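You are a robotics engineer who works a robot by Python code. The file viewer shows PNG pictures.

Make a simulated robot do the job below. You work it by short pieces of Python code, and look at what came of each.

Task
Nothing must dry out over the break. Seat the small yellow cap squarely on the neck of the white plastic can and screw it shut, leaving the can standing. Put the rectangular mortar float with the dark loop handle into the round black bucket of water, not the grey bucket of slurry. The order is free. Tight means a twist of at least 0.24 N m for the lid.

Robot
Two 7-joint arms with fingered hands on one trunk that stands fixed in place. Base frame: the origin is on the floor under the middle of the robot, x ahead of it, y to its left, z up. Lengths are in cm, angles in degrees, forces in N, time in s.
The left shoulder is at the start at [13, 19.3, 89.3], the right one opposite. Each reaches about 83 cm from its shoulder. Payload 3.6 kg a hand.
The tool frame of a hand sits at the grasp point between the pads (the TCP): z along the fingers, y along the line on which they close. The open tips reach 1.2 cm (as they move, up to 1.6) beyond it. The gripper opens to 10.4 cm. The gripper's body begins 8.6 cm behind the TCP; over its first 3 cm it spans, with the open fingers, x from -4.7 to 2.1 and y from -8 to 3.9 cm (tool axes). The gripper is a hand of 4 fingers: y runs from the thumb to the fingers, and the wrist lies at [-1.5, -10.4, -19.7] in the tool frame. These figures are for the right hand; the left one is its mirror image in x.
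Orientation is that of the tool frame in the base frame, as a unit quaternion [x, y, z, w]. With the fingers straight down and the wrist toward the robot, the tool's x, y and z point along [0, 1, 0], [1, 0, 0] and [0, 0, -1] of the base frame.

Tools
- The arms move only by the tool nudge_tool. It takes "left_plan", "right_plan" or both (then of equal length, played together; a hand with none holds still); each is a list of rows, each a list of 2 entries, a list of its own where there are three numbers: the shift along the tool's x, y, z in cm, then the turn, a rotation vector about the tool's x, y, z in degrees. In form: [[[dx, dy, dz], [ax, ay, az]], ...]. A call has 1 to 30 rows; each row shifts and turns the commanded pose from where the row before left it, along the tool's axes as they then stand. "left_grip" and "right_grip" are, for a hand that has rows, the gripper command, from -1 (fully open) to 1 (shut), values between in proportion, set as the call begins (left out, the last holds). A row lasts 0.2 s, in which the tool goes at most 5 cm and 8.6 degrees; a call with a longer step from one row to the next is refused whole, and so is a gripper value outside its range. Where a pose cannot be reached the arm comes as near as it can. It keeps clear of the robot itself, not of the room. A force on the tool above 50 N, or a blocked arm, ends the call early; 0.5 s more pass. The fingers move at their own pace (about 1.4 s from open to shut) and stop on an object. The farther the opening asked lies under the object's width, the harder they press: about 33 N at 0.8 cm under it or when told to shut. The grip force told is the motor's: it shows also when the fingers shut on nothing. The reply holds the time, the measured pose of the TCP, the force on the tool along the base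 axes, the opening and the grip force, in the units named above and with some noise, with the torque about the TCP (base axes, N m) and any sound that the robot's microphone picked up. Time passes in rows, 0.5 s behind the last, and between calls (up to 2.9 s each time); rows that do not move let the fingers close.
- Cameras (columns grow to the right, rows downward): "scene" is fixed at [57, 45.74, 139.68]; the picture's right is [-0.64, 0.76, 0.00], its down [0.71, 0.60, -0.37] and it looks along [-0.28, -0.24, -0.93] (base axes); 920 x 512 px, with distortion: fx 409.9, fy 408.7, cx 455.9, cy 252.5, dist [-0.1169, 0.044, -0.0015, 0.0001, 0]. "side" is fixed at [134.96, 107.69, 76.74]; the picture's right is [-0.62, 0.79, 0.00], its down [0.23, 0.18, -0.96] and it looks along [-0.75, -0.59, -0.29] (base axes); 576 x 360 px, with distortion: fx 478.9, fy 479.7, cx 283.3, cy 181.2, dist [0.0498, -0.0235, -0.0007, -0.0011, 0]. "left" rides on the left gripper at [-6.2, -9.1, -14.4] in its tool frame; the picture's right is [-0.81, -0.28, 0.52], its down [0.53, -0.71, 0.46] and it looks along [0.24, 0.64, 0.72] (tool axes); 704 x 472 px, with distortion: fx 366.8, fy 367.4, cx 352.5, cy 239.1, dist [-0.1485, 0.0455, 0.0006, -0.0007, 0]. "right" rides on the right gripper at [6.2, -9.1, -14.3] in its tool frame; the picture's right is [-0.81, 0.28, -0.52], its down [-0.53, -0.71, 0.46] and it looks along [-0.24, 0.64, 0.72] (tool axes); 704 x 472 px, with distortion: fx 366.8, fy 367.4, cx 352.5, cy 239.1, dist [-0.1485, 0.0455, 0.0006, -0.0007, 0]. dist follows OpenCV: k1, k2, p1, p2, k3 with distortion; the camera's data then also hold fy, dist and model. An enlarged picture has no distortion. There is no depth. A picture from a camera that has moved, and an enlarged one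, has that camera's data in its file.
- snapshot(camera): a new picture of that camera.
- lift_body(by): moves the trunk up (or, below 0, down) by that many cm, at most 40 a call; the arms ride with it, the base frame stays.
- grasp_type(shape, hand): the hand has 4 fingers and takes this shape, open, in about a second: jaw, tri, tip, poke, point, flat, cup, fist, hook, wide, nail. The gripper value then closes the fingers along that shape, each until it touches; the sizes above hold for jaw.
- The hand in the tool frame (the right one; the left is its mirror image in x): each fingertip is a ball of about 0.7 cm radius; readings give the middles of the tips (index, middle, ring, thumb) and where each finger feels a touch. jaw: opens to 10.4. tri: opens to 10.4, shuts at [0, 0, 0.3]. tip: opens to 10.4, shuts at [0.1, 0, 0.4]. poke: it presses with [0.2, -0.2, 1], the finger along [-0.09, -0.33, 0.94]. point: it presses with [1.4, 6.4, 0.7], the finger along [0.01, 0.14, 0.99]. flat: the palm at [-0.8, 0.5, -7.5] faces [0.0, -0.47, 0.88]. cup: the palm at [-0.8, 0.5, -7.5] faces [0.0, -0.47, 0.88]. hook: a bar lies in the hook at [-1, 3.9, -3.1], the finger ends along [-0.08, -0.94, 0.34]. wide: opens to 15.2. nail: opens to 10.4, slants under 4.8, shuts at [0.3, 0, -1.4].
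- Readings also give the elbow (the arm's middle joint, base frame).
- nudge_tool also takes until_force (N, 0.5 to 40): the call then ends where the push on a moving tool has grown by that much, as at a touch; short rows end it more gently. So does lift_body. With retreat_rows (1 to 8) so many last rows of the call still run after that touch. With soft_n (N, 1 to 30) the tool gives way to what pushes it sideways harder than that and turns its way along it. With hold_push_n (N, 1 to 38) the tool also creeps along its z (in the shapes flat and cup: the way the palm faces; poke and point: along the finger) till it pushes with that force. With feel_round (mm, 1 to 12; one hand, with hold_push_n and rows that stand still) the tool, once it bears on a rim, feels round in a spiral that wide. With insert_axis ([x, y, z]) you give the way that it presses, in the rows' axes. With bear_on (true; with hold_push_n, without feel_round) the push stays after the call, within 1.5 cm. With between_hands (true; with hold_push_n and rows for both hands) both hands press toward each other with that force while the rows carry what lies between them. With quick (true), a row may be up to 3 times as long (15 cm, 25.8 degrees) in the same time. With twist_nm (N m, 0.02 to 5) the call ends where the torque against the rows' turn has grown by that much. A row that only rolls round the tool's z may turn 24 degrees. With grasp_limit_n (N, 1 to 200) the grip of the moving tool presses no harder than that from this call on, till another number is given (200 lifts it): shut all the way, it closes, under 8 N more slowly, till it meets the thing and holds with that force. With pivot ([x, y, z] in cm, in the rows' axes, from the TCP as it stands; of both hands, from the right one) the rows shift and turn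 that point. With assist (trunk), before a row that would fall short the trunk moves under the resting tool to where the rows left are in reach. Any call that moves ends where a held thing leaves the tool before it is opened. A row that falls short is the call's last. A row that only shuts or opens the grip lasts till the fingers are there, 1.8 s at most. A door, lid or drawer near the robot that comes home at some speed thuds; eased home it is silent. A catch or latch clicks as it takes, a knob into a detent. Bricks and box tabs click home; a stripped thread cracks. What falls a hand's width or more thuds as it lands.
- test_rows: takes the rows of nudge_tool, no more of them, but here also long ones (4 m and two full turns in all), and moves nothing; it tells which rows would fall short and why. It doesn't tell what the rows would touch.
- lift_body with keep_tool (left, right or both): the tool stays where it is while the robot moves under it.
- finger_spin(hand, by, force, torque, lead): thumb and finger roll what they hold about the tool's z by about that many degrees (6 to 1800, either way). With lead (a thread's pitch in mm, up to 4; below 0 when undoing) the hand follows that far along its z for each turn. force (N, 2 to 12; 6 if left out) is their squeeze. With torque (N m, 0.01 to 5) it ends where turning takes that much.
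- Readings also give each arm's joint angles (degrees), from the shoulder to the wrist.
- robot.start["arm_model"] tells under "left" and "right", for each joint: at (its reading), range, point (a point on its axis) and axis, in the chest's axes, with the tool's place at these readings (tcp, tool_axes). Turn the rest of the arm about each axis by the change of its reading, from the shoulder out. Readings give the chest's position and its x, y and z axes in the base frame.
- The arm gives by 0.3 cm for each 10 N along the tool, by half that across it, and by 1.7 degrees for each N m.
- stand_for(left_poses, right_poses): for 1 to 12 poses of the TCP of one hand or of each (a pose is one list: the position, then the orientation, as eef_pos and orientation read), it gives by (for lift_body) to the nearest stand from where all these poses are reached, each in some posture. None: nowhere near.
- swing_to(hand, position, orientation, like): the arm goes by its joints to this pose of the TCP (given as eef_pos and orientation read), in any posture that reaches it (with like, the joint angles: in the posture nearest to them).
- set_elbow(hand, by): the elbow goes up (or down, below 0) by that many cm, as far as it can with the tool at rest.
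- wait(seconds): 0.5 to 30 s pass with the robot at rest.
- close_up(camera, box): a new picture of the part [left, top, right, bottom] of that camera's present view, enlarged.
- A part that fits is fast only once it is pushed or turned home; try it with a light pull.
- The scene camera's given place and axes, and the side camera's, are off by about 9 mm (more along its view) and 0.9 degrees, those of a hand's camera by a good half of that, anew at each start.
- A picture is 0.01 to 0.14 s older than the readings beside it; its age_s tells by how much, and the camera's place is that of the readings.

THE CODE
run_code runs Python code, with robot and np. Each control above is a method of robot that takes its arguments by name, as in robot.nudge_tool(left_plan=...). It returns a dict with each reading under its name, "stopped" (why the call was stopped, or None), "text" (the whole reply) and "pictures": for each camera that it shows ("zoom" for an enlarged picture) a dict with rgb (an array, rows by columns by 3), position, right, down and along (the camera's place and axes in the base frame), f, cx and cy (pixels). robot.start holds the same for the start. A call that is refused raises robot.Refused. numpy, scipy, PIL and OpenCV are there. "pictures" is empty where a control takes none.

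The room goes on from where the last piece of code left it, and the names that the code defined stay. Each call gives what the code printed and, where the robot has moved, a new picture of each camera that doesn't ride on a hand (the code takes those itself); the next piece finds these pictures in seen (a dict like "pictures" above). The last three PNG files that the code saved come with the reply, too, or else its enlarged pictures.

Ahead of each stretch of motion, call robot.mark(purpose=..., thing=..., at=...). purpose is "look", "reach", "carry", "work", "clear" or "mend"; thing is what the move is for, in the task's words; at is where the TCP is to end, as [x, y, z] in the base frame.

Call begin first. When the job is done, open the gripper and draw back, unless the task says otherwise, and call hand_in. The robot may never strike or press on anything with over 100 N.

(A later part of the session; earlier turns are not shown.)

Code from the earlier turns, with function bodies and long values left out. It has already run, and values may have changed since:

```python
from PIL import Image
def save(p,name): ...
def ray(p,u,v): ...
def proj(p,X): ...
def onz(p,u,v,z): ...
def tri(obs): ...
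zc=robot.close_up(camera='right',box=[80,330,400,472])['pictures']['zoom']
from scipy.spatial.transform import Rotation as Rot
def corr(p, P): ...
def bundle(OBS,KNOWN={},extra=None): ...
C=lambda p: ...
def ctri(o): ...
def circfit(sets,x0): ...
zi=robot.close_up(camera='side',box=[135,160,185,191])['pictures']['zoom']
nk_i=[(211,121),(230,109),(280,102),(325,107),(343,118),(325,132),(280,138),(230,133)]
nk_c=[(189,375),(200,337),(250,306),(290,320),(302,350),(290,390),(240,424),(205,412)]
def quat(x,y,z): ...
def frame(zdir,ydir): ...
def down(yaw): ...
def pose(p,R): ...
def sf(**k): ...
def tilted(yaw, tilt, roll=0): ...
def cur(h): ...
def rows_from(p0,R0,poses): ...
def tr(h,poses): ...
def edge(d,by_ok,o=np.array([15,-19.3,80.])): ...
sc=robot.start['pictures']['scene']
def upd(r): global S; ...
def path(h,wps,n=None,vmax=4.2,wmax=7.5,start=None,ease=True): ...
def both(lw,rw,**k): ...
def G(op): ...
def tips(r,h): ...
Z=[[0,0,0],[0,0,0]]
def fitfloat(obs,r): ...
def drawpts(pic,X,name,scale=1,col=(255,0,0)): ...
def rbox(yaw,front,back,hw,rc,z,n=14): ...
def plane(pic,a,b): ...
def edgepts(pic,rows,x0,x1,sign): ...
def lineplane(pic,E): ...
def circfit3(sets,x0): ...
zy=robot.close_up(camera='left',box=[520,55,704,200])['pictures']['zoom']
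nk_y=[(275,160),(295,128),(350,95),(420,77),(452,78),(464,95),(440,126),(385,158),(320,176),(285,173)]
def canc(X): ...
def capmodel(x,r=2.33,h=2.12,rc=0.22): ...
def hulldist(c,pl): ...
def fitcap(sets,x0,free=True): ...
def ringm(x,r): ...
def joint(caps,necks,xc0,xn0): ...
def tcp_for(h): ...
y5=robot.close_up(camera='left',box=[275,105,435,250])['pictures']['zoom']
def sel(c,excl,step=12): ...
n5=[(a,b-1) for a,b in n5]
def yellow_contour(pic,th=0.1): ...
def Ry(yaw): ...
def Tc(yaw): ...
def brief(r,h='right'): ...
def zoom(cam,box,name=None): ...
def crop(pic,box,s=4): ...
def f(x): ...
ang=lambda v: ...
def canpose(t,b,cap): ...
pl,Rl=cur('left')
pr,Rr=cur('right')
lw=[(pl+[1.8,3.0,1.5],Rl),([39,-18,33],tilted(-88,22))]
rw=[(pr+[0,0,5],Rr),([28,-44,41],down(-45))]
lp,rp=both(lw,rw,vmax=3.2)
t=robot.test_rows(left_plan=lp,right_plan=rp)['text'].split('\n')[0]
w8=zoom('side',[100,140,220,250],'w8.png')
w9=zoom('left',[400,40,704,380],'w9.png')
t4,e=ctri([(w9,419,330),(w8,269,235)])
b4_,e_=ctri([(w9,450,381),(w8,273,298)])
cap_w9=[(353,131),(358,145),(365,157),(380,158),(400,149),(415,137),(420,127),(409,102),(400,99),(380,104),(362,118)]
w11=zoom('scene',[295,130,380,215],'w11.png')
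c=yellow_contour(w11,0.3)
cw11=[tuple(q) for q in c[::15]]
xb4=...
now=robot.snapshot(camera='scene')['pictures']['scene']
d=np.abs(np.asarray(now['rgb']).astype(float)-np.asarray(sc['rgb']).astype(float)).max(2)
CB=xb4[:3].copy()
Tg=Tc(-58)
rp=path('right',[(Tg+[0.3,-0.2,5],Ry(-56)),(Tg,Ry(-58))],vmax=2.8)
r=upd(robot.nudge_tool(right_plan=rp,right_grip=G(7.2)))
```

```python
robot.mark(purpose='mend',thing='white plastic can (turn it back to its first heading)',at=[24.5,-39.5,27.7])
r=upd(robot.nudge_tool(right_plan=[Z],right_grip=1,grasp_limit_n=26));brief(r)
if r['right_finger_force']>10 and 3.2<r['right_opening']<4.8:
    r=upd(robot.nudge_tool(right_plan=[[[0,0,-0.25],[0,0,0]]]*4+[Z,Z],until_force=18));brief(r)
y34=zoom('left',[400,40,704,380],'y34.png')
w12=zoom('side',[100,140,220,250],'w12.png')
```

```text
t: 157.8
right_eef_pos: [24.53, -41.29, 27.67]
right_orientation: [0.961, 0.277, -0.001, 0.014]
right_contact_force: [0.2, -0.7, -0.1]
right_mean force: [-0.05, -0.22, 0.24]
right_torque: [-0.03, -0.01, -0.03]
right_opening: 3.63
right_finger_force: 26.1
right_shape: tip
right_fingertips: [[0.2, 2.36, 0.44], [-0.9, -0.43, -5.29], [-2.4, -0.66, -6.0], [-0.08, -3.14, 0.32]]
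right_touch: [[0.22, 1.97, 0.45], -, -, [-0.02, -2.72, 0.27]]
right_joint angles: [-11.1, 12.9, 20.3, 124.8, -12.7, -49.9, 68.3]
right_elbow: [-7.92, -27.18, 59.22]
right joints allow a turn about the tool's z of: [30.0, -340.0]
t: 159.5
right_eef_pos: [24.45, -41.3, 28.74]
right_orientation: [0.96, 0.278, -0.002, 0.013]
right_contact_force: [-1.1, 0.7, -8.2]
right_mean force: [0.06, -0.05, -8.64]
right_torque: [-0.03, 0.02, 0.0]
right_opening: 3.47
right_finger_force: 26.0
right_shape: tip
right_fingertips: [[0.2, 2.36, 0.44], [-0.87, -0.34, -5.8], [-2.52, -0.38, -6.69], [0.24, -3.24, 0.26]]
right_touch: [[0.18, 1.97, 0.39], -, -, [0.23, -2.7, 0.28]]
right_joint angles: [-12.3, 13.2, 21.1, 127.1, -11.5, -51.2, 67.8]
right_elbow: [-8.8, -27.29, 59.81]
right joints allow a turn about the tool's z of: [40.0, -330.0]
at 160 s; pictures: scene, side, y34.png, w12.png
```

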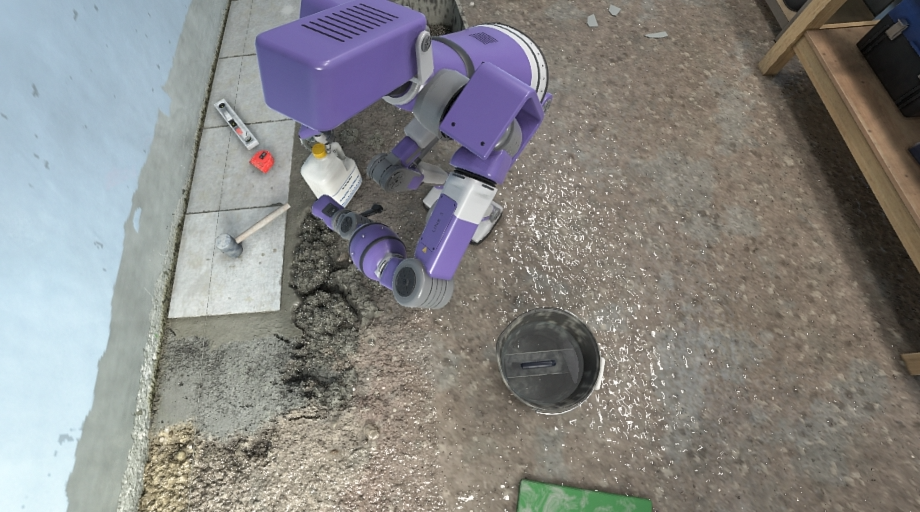

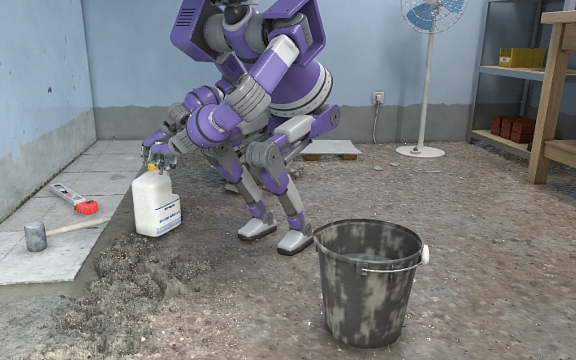

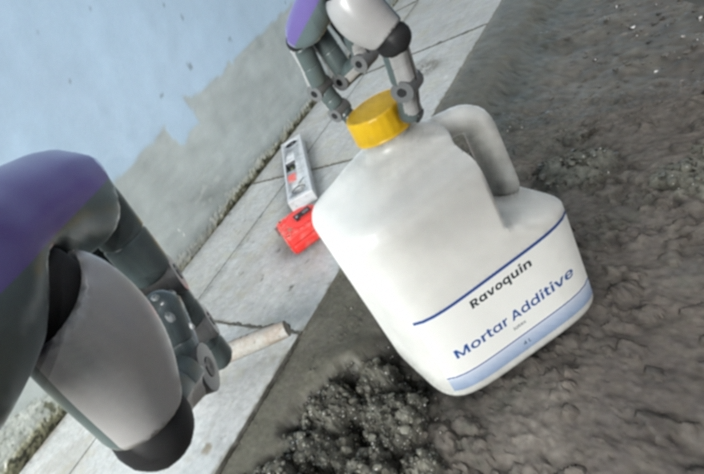

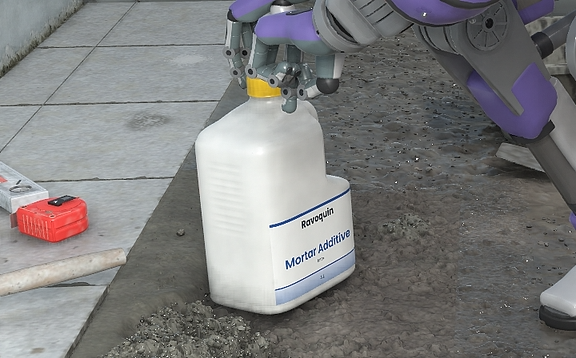

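```python
p,R=cur('right')
n=10; us=[(1-np.cos(np.pi*(i+1)/n))/2 for i in range(n)]
ps=[(p+np.array([0.05,2.8,0])*u,Rot.from_rotvec([0,0,np.radians(31*u)])*R) for u in us]
robot.mark(purpose='mend',thing='white plastic can (set it back as it stood)',at=[24.5,-38.5,27.7])
r=upd(robot.nudge_tool(right_plan=rows_from(p,R,ps),twist_nm=0.16));brief(r)
if not r['stopped']:
    p,R=cur('right')
    r=upd(robot.nudge_tool(right_plan=rows_from(p,R,[(p-[0,0,0.2*(i+1)],R) for i in range(9)]),until_force=9));brief(r)
y35=zoom('left',[400,40,704,380],'y35.png')
w13=zoom('side',[100,140,220,250],'w13.png')
```

```text
t: 162.0
right_eef_pos: [24.69, -38.52, 28.73]
right_orientation: [0.851, 0.525, 0.001, 0.012]
right_contact_force: [0.7, 0.0, -8.7]
right_torque: [-0.11, -0.14, -0.03]
right_opening: 3.43
right_finger_force: 26.3
right_shape: tip
right_fingertips: [[0.2, 2.36, 0.44], [-0.87, -0.34, -5.8], [-2.52, -0.38, -6.69], [0.26, -3.08, 0.35]]
right_touch: [[0.27, 2.05, 0.38], -, -, [0.25, -2.7, 0.29]]
right_joint angles: [-23.5, 26.9, 17.9, 125.2, -8.6, -29.3, 58.8]
right_elbow: [-8.67, -34.17, 65.72]
right joints allow a turn about the tool's z of: [50.0, -310.0]
t: 164.1
right_eef_pos: [24.59, -38.52, 27.73]
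right_orientation: [0.852, 0.523, 0.001, 0.011]
right_contact_force: [-0.5, 0.0, -4.3]
right_torque: [0.02, 0.07, -0.03]
right_opening: 3.45
right_finger_force: 25.4
right_shape: tip
right_fingertips: [[0.2, 2.36, 0.44], [-0.87, -0.34, -5.8], [-2.52, -0.38, -6.69], [0.06, -3.03, 0.28]]
right_touch: [[0.21, 1.95, 0.44], -, -, [0.12, -2.7, 0.31]]
right_joint angles: [-21.8, 26.5, 16.9, 123.0, -9.0, -28.6, 58.4]
right_elbow: [-8.53, -33.91, 64.83]
right joints allow a turn about the tool's z of: [40.0, -310.0]
stopped in row 8 (right hand): the force on the tool changed by as much as was asked; the commanded pose now lies on the row's line, as far along as the tool got
at 164 s; pictures: scene, side, y35.png, w13.png
```

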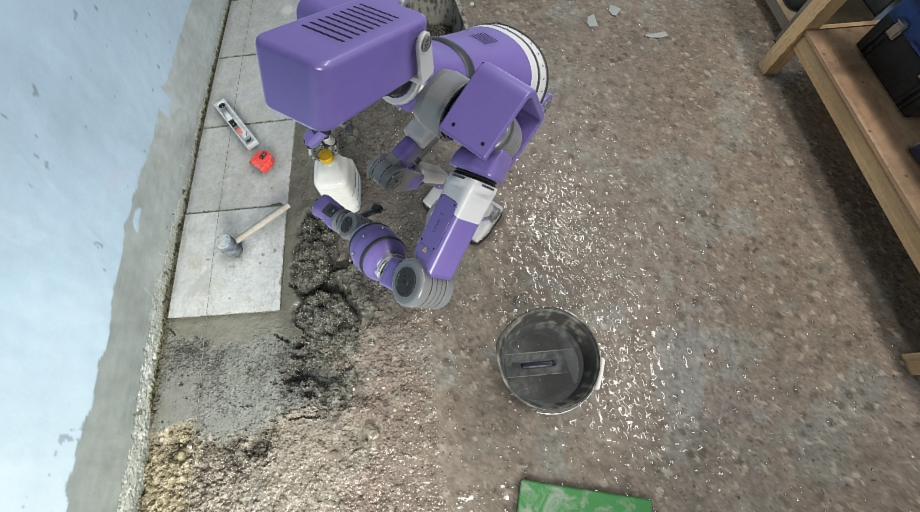

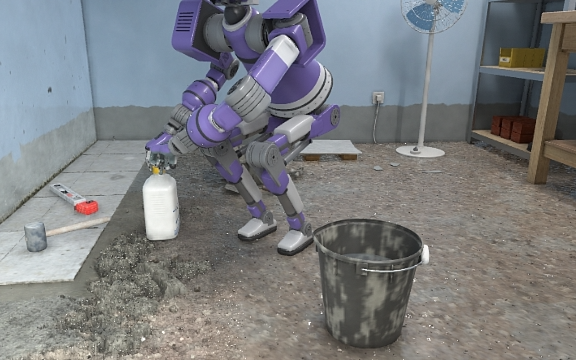

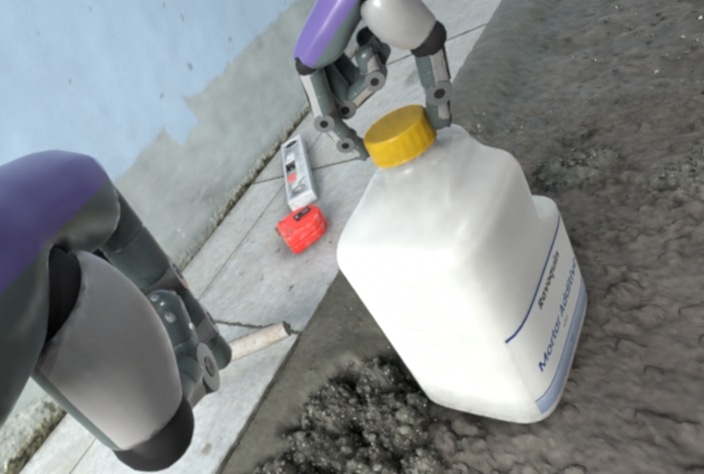

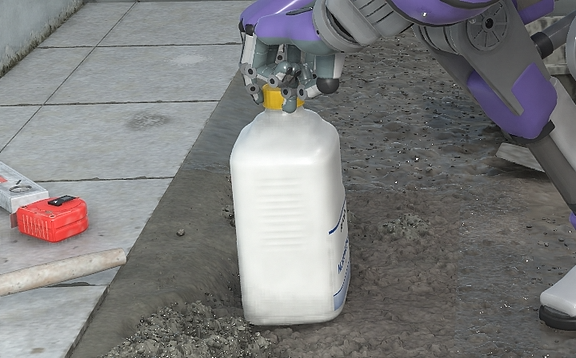

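```python
robot.mark(purpose='clear',thing='white plastic can',at=[28,-43,41])
r=upd(robot.nudge_tool(right_plan=[[[0,0,0.12],[0,0,0]]]));brief(r)
r=upd(robot.nudge_tool(right_plan=[Z],right_grip=G(8.5)));brief(r)
pr,Rr=cur('right')
rp=path('right',[(pr+[0,0,5],Rr),([28,-43,41],down(-28))],vmax=3.2)
t=robot.test_rows(right_plan=rp)['text'].split('\n')[0];print(t)
if t.startswith('every') and r['right_opening']>6.5:
    r=upd(robot.nudge_tool(right_plan=rp));brief(r)
    r=upd(robot.grasp_type(shape='jaw',hand='left'));brief(r,'left')
w14=zoom('side',[100,140,220,250],'w14.png')
w15=zoom('left',[400,40,704,380],'w15.png')
w16=zoom('scene',[295,130,380,220],'w16.png')
```

```text
t: 164.6
right_eef_pos: [24.55, -38.56, 27.69]
right_orientation: [0.852, 0.524, 0.001, 0.012]
right_contact_force: [-0.3, 0.5, -0.6]
right_torque: [0.06, 0.04, 0.02]
right_opening: 3.46
right_finger_force: 26.7
right_shape: tip
right_fingertips: [[0.2, 2.36, 0.44], [-0.87, -0.34, -5.8], [-2.52, -0.38, -6.69], [0.34, -3.16, 0.3]]
right_touch: [[0.23, 1.99, 0.38], -, -, [0.25, -2.73, 0.28]]
right_joint angles: [-21.8, 26.4, 16.9, 122.8, -9.1, -28.2, 58.4]
right_elbow: [-8.72, -33.97, 64.9]
right joints allow a turn about the tool's z of: [40.0, -310.0]
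t: 167.3
right_eef_pos: [24.76, -38.6, 27.48]
right_orientation: [0.852, 0.524, 0.002, 0.011]
right_contact_force: [0.2, 0.2, -0.2]
right_mean force: [-0.07, 0.23, -0.56]
right_torque: [0.02, 0.02, 0.02]
right_opening: 8.75
right_finger_force: 0.1
right_shape: tip
right_fingertips: [[0.0, 4.9, 0.46], [-0.96, -0.51, -4.64], [-2.52, -0.75, -5.43], [0.01, -5.08, 0.37]]
right_joint angles: [-21.2, 26.2, 16.6, 122.5, -9.2, -28.3, 58.2]
right_elbow: [-8.86, -33.96, 64.8]
right joints allow a turn about the tool's z of: [40.0, -310.0]
every row is in reach
t: 169.6
right_eef_pos: [27.76, -42.91, 41.05]
right_orientation: [0.857, 0.516, 0.0, 0.005]
right_contact_force: [0.9, 0.6, 0.3]
right_torque: [0.01, 0.01, 0.01]
right_opening: 8.77
right_finger_force: 0.0
right_shape: tip
right_fingertips: [[0.08, 4.88, 0.56], [-0.96, -0.51, -4.64], [-2.52, -0.75, -5.43], [0.01, -5.08, 0.37]]
right_joint angles: [-44.4, 38.9, 45.3, 140.4, 14.2, -36.2, 62.6]
right_elbow: [-6.81, -40.42, 75.75]
right joints allow a turn about the tool's z of: [10.0, -30.0]
t: 170.5
left_eef_pos: [39.04, -18.1, 32.95]
left_orientation: [0.982, 0.019, 0.005, 0.189]
left_contact_force: [0.1, 0.0, 0.7]
left_torque: [-0.01, -0.01, 0.01]
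left_opening: 9.73
left_finger_force: 0.0
left_shape: jaw
left_fingertips: [[-0.35, 5.56, 0.45], [1.14, 5.57, 0.42], [2.68, 5.23, 0.3], [0.07, -5.59, 0.33]]
left_joint angles: [108.3, 14.1, -117.4, 99.6, -7.1, -13.4, 65.9]
left_elbow: [42.58, 24.35, 60.87]
at 171 s; pictures: scene, side, w14.png, w15.png, w16.png
```

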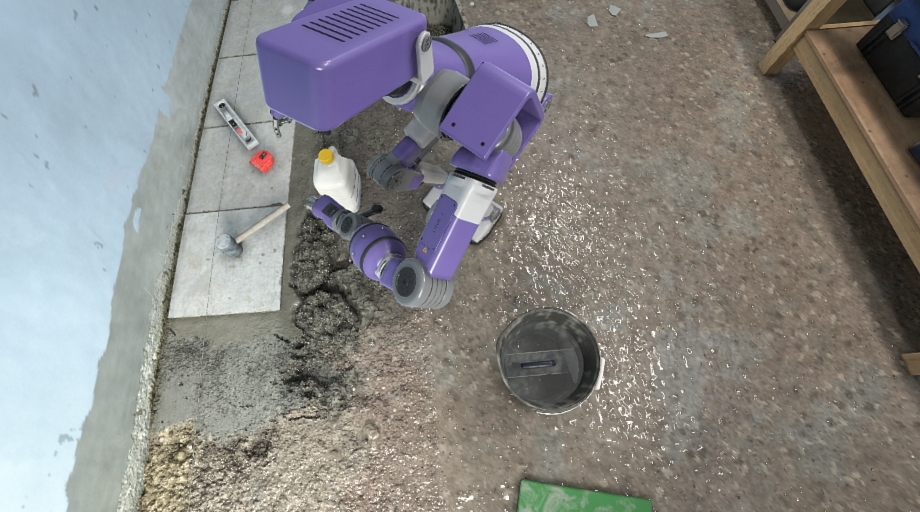

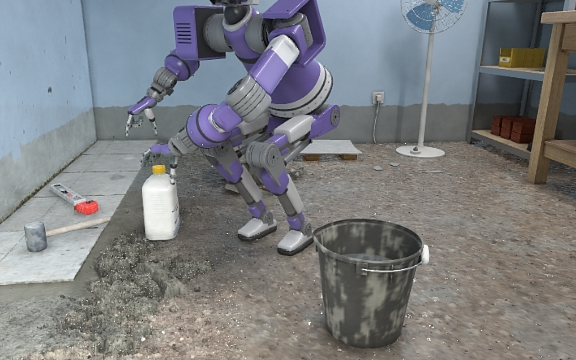

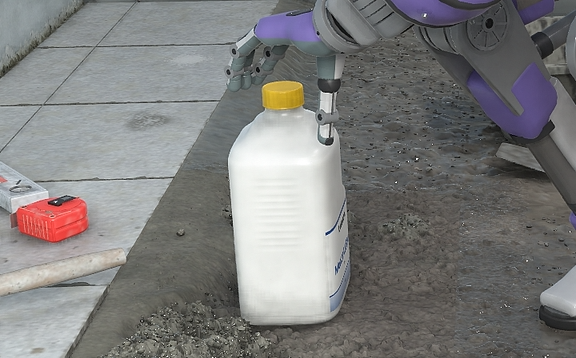

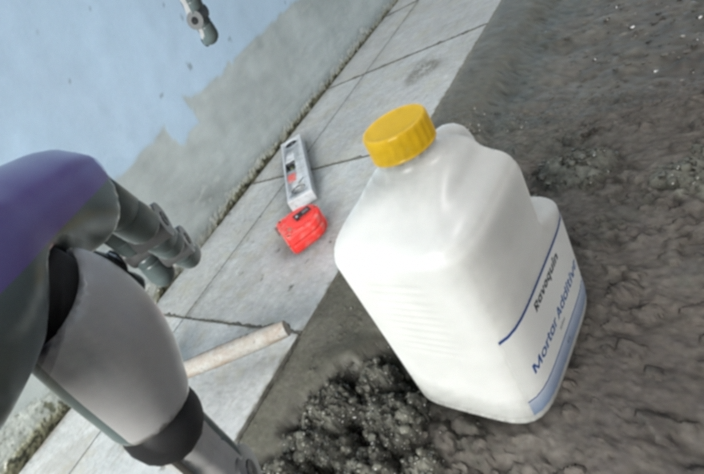

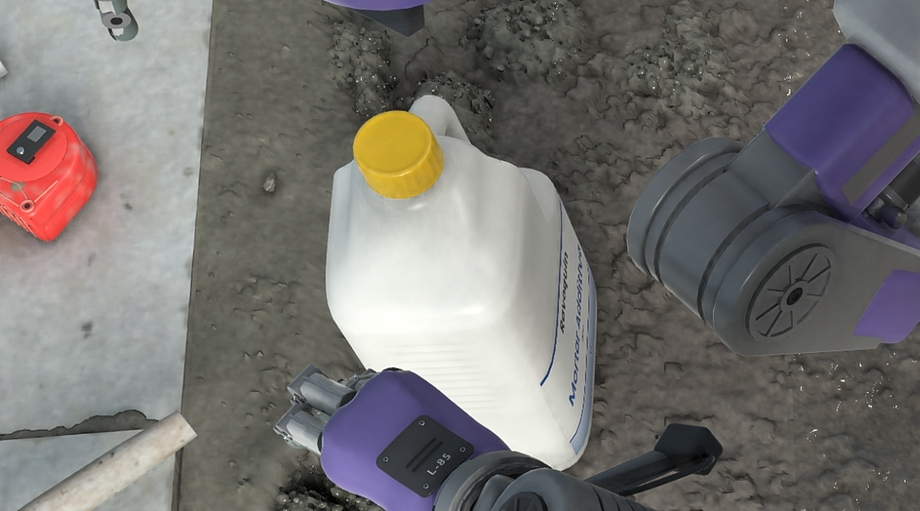

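```python
t5,e=ctri([(w15,499,343),(w14,325,236),(w16,541,384)]);b5,e_=ctri([(w15,529,404),(w14,329,298),(w16,571,443)]);print(t5,e,b5,e_)
c=yellow_contour(w16,0.3); cw16=[tuple(q) for q in c[::15]]
c=yellow_contour(w15,0.3); cw15=[tuple(q) for q in c[::10]]
c=yellow_contour(w14,0.3); cw14=[tuple(q) for q in c[::8]]
xb5,_=joint([(w15,cw15),(w16,cw16),(w14,cw14)],[(y5,n5),(zc,nk_c),(zy,nk_y),(zi,nk_i)],[24.6,-38.4,26.3,0,0,2.36,2.17],[24.5,-38,26.8,-1,-1,2.1])
canpose(t5,b5,xb5)
w17=zoom('scene',[480,295,620,425],'w17.png')
```

```text
[ 26.29 -29.76  12.11] [0.07, 0.03, 0.05] [ 26.33 -29.6    4.35] [0.04, 0.07, 0.08]
cap [  35.63 -101.36    3.41   20.75   -0.27   29.92   -5.84] sd [3.2  3.76 1.65 0.67 1.81 4.   0.45]
neck [ 24.49 -37.98  26.81  -1.42  -0.47   2.1 ] sd [0.04 0.08 0.06 0.35 0.3  0.01]
shifts [ 4.22  1.44 -1.4   0.03 -0.11 -0.44  1.09 -0.19 -0.4  -0.27 -1.34 -0.3   1.88  1.27] rms 16.765832058922435
can rot [87.72 -0.33 13.22] neck shift [  4.25 -10.3  -26.63] base shift [ 0.76 15.57 -2.87] cap edge under rim 53.62 lean 86.1 cap vs can 65.6 [ 0.53 -3.86 -3.84 -0.52  3.83  3.42 -0.01  0.03  0.43]
at 173 s; pictures: w17.png
```

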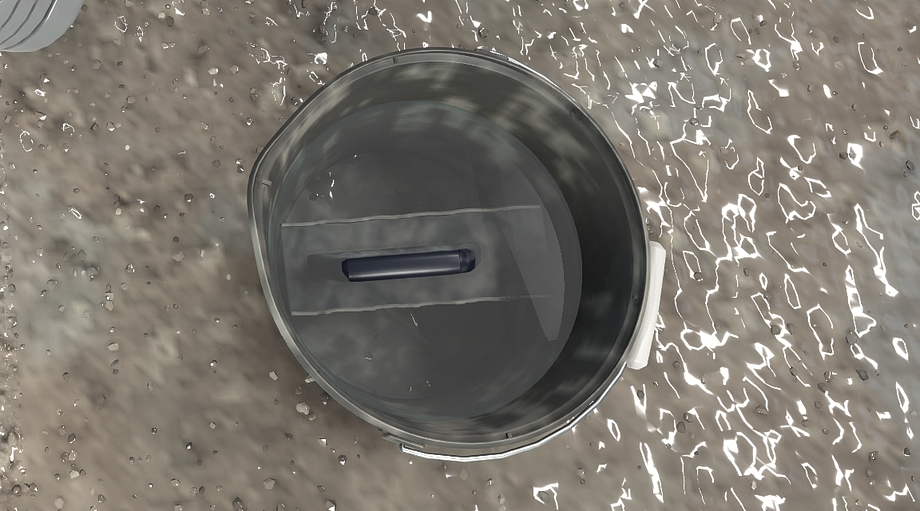

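```python
cw16=[(353,148),(364,121),(395,110),(425,120),(442,155),(443,170),(430,190),(400,199),(375,191),(358,167)]
cw15=[(363,138),(368,152),(377,166),(395,166),(418,156),(433,143),(437,134),(424,107),(412,104),(390,110),(372,124)]
cw14=[(262,89),(270,83),(284,81),(298,83),(303,89),(304,103),(296,108),(282,110),(268,108),(263,103)]
xb5,_=joint([(w15,cw15),(w16,cw16),(w14,cw14)],[(y5,n5),(zc,nk_c),(zy,nk_y),(zi,nk_i)],[24.6,-38.4,26.3,0,0,2.36,2.17],[24.5,-38,26.8,-1,-1,2.1])
canpose(t5,b5,xb5)
```

```text
cap [ 24.46 -38.3   26.09  -2.62  -0.7    2.38   2.18] sd [0.1  0.17 0.17 3.45 2.29 0.04 0.21]
neck [ 24.5  -37.98  26.82  -1.44  -0.48   2.1 ] sd [0.04 0.08 0.07 0.35 0.3  0.01]
shifts [-0.55  0.58 -0.12 -0.65  0.74  0.01  1.6   0.08 -0.61 -0.22 -1.02 -0.04  2.12  1.52] rms 0.6257761708489026
can rot [ 0.85  0.55 -3.7 ] neck shift [-0.04 -0.36 -0.33] base shift [-0.32  0.01 -0.33] cap edge under rim -0.4 lean 0.6 cap vs can 2.2 [ 0.03  0.12  0.09 -0.02 -0.08 -0.09 -0.01 -0.05  0.  ]
at 173 s; pictures: none, as the robot has not moved
```

Request:
hand_in()

```text
Handed in.
```

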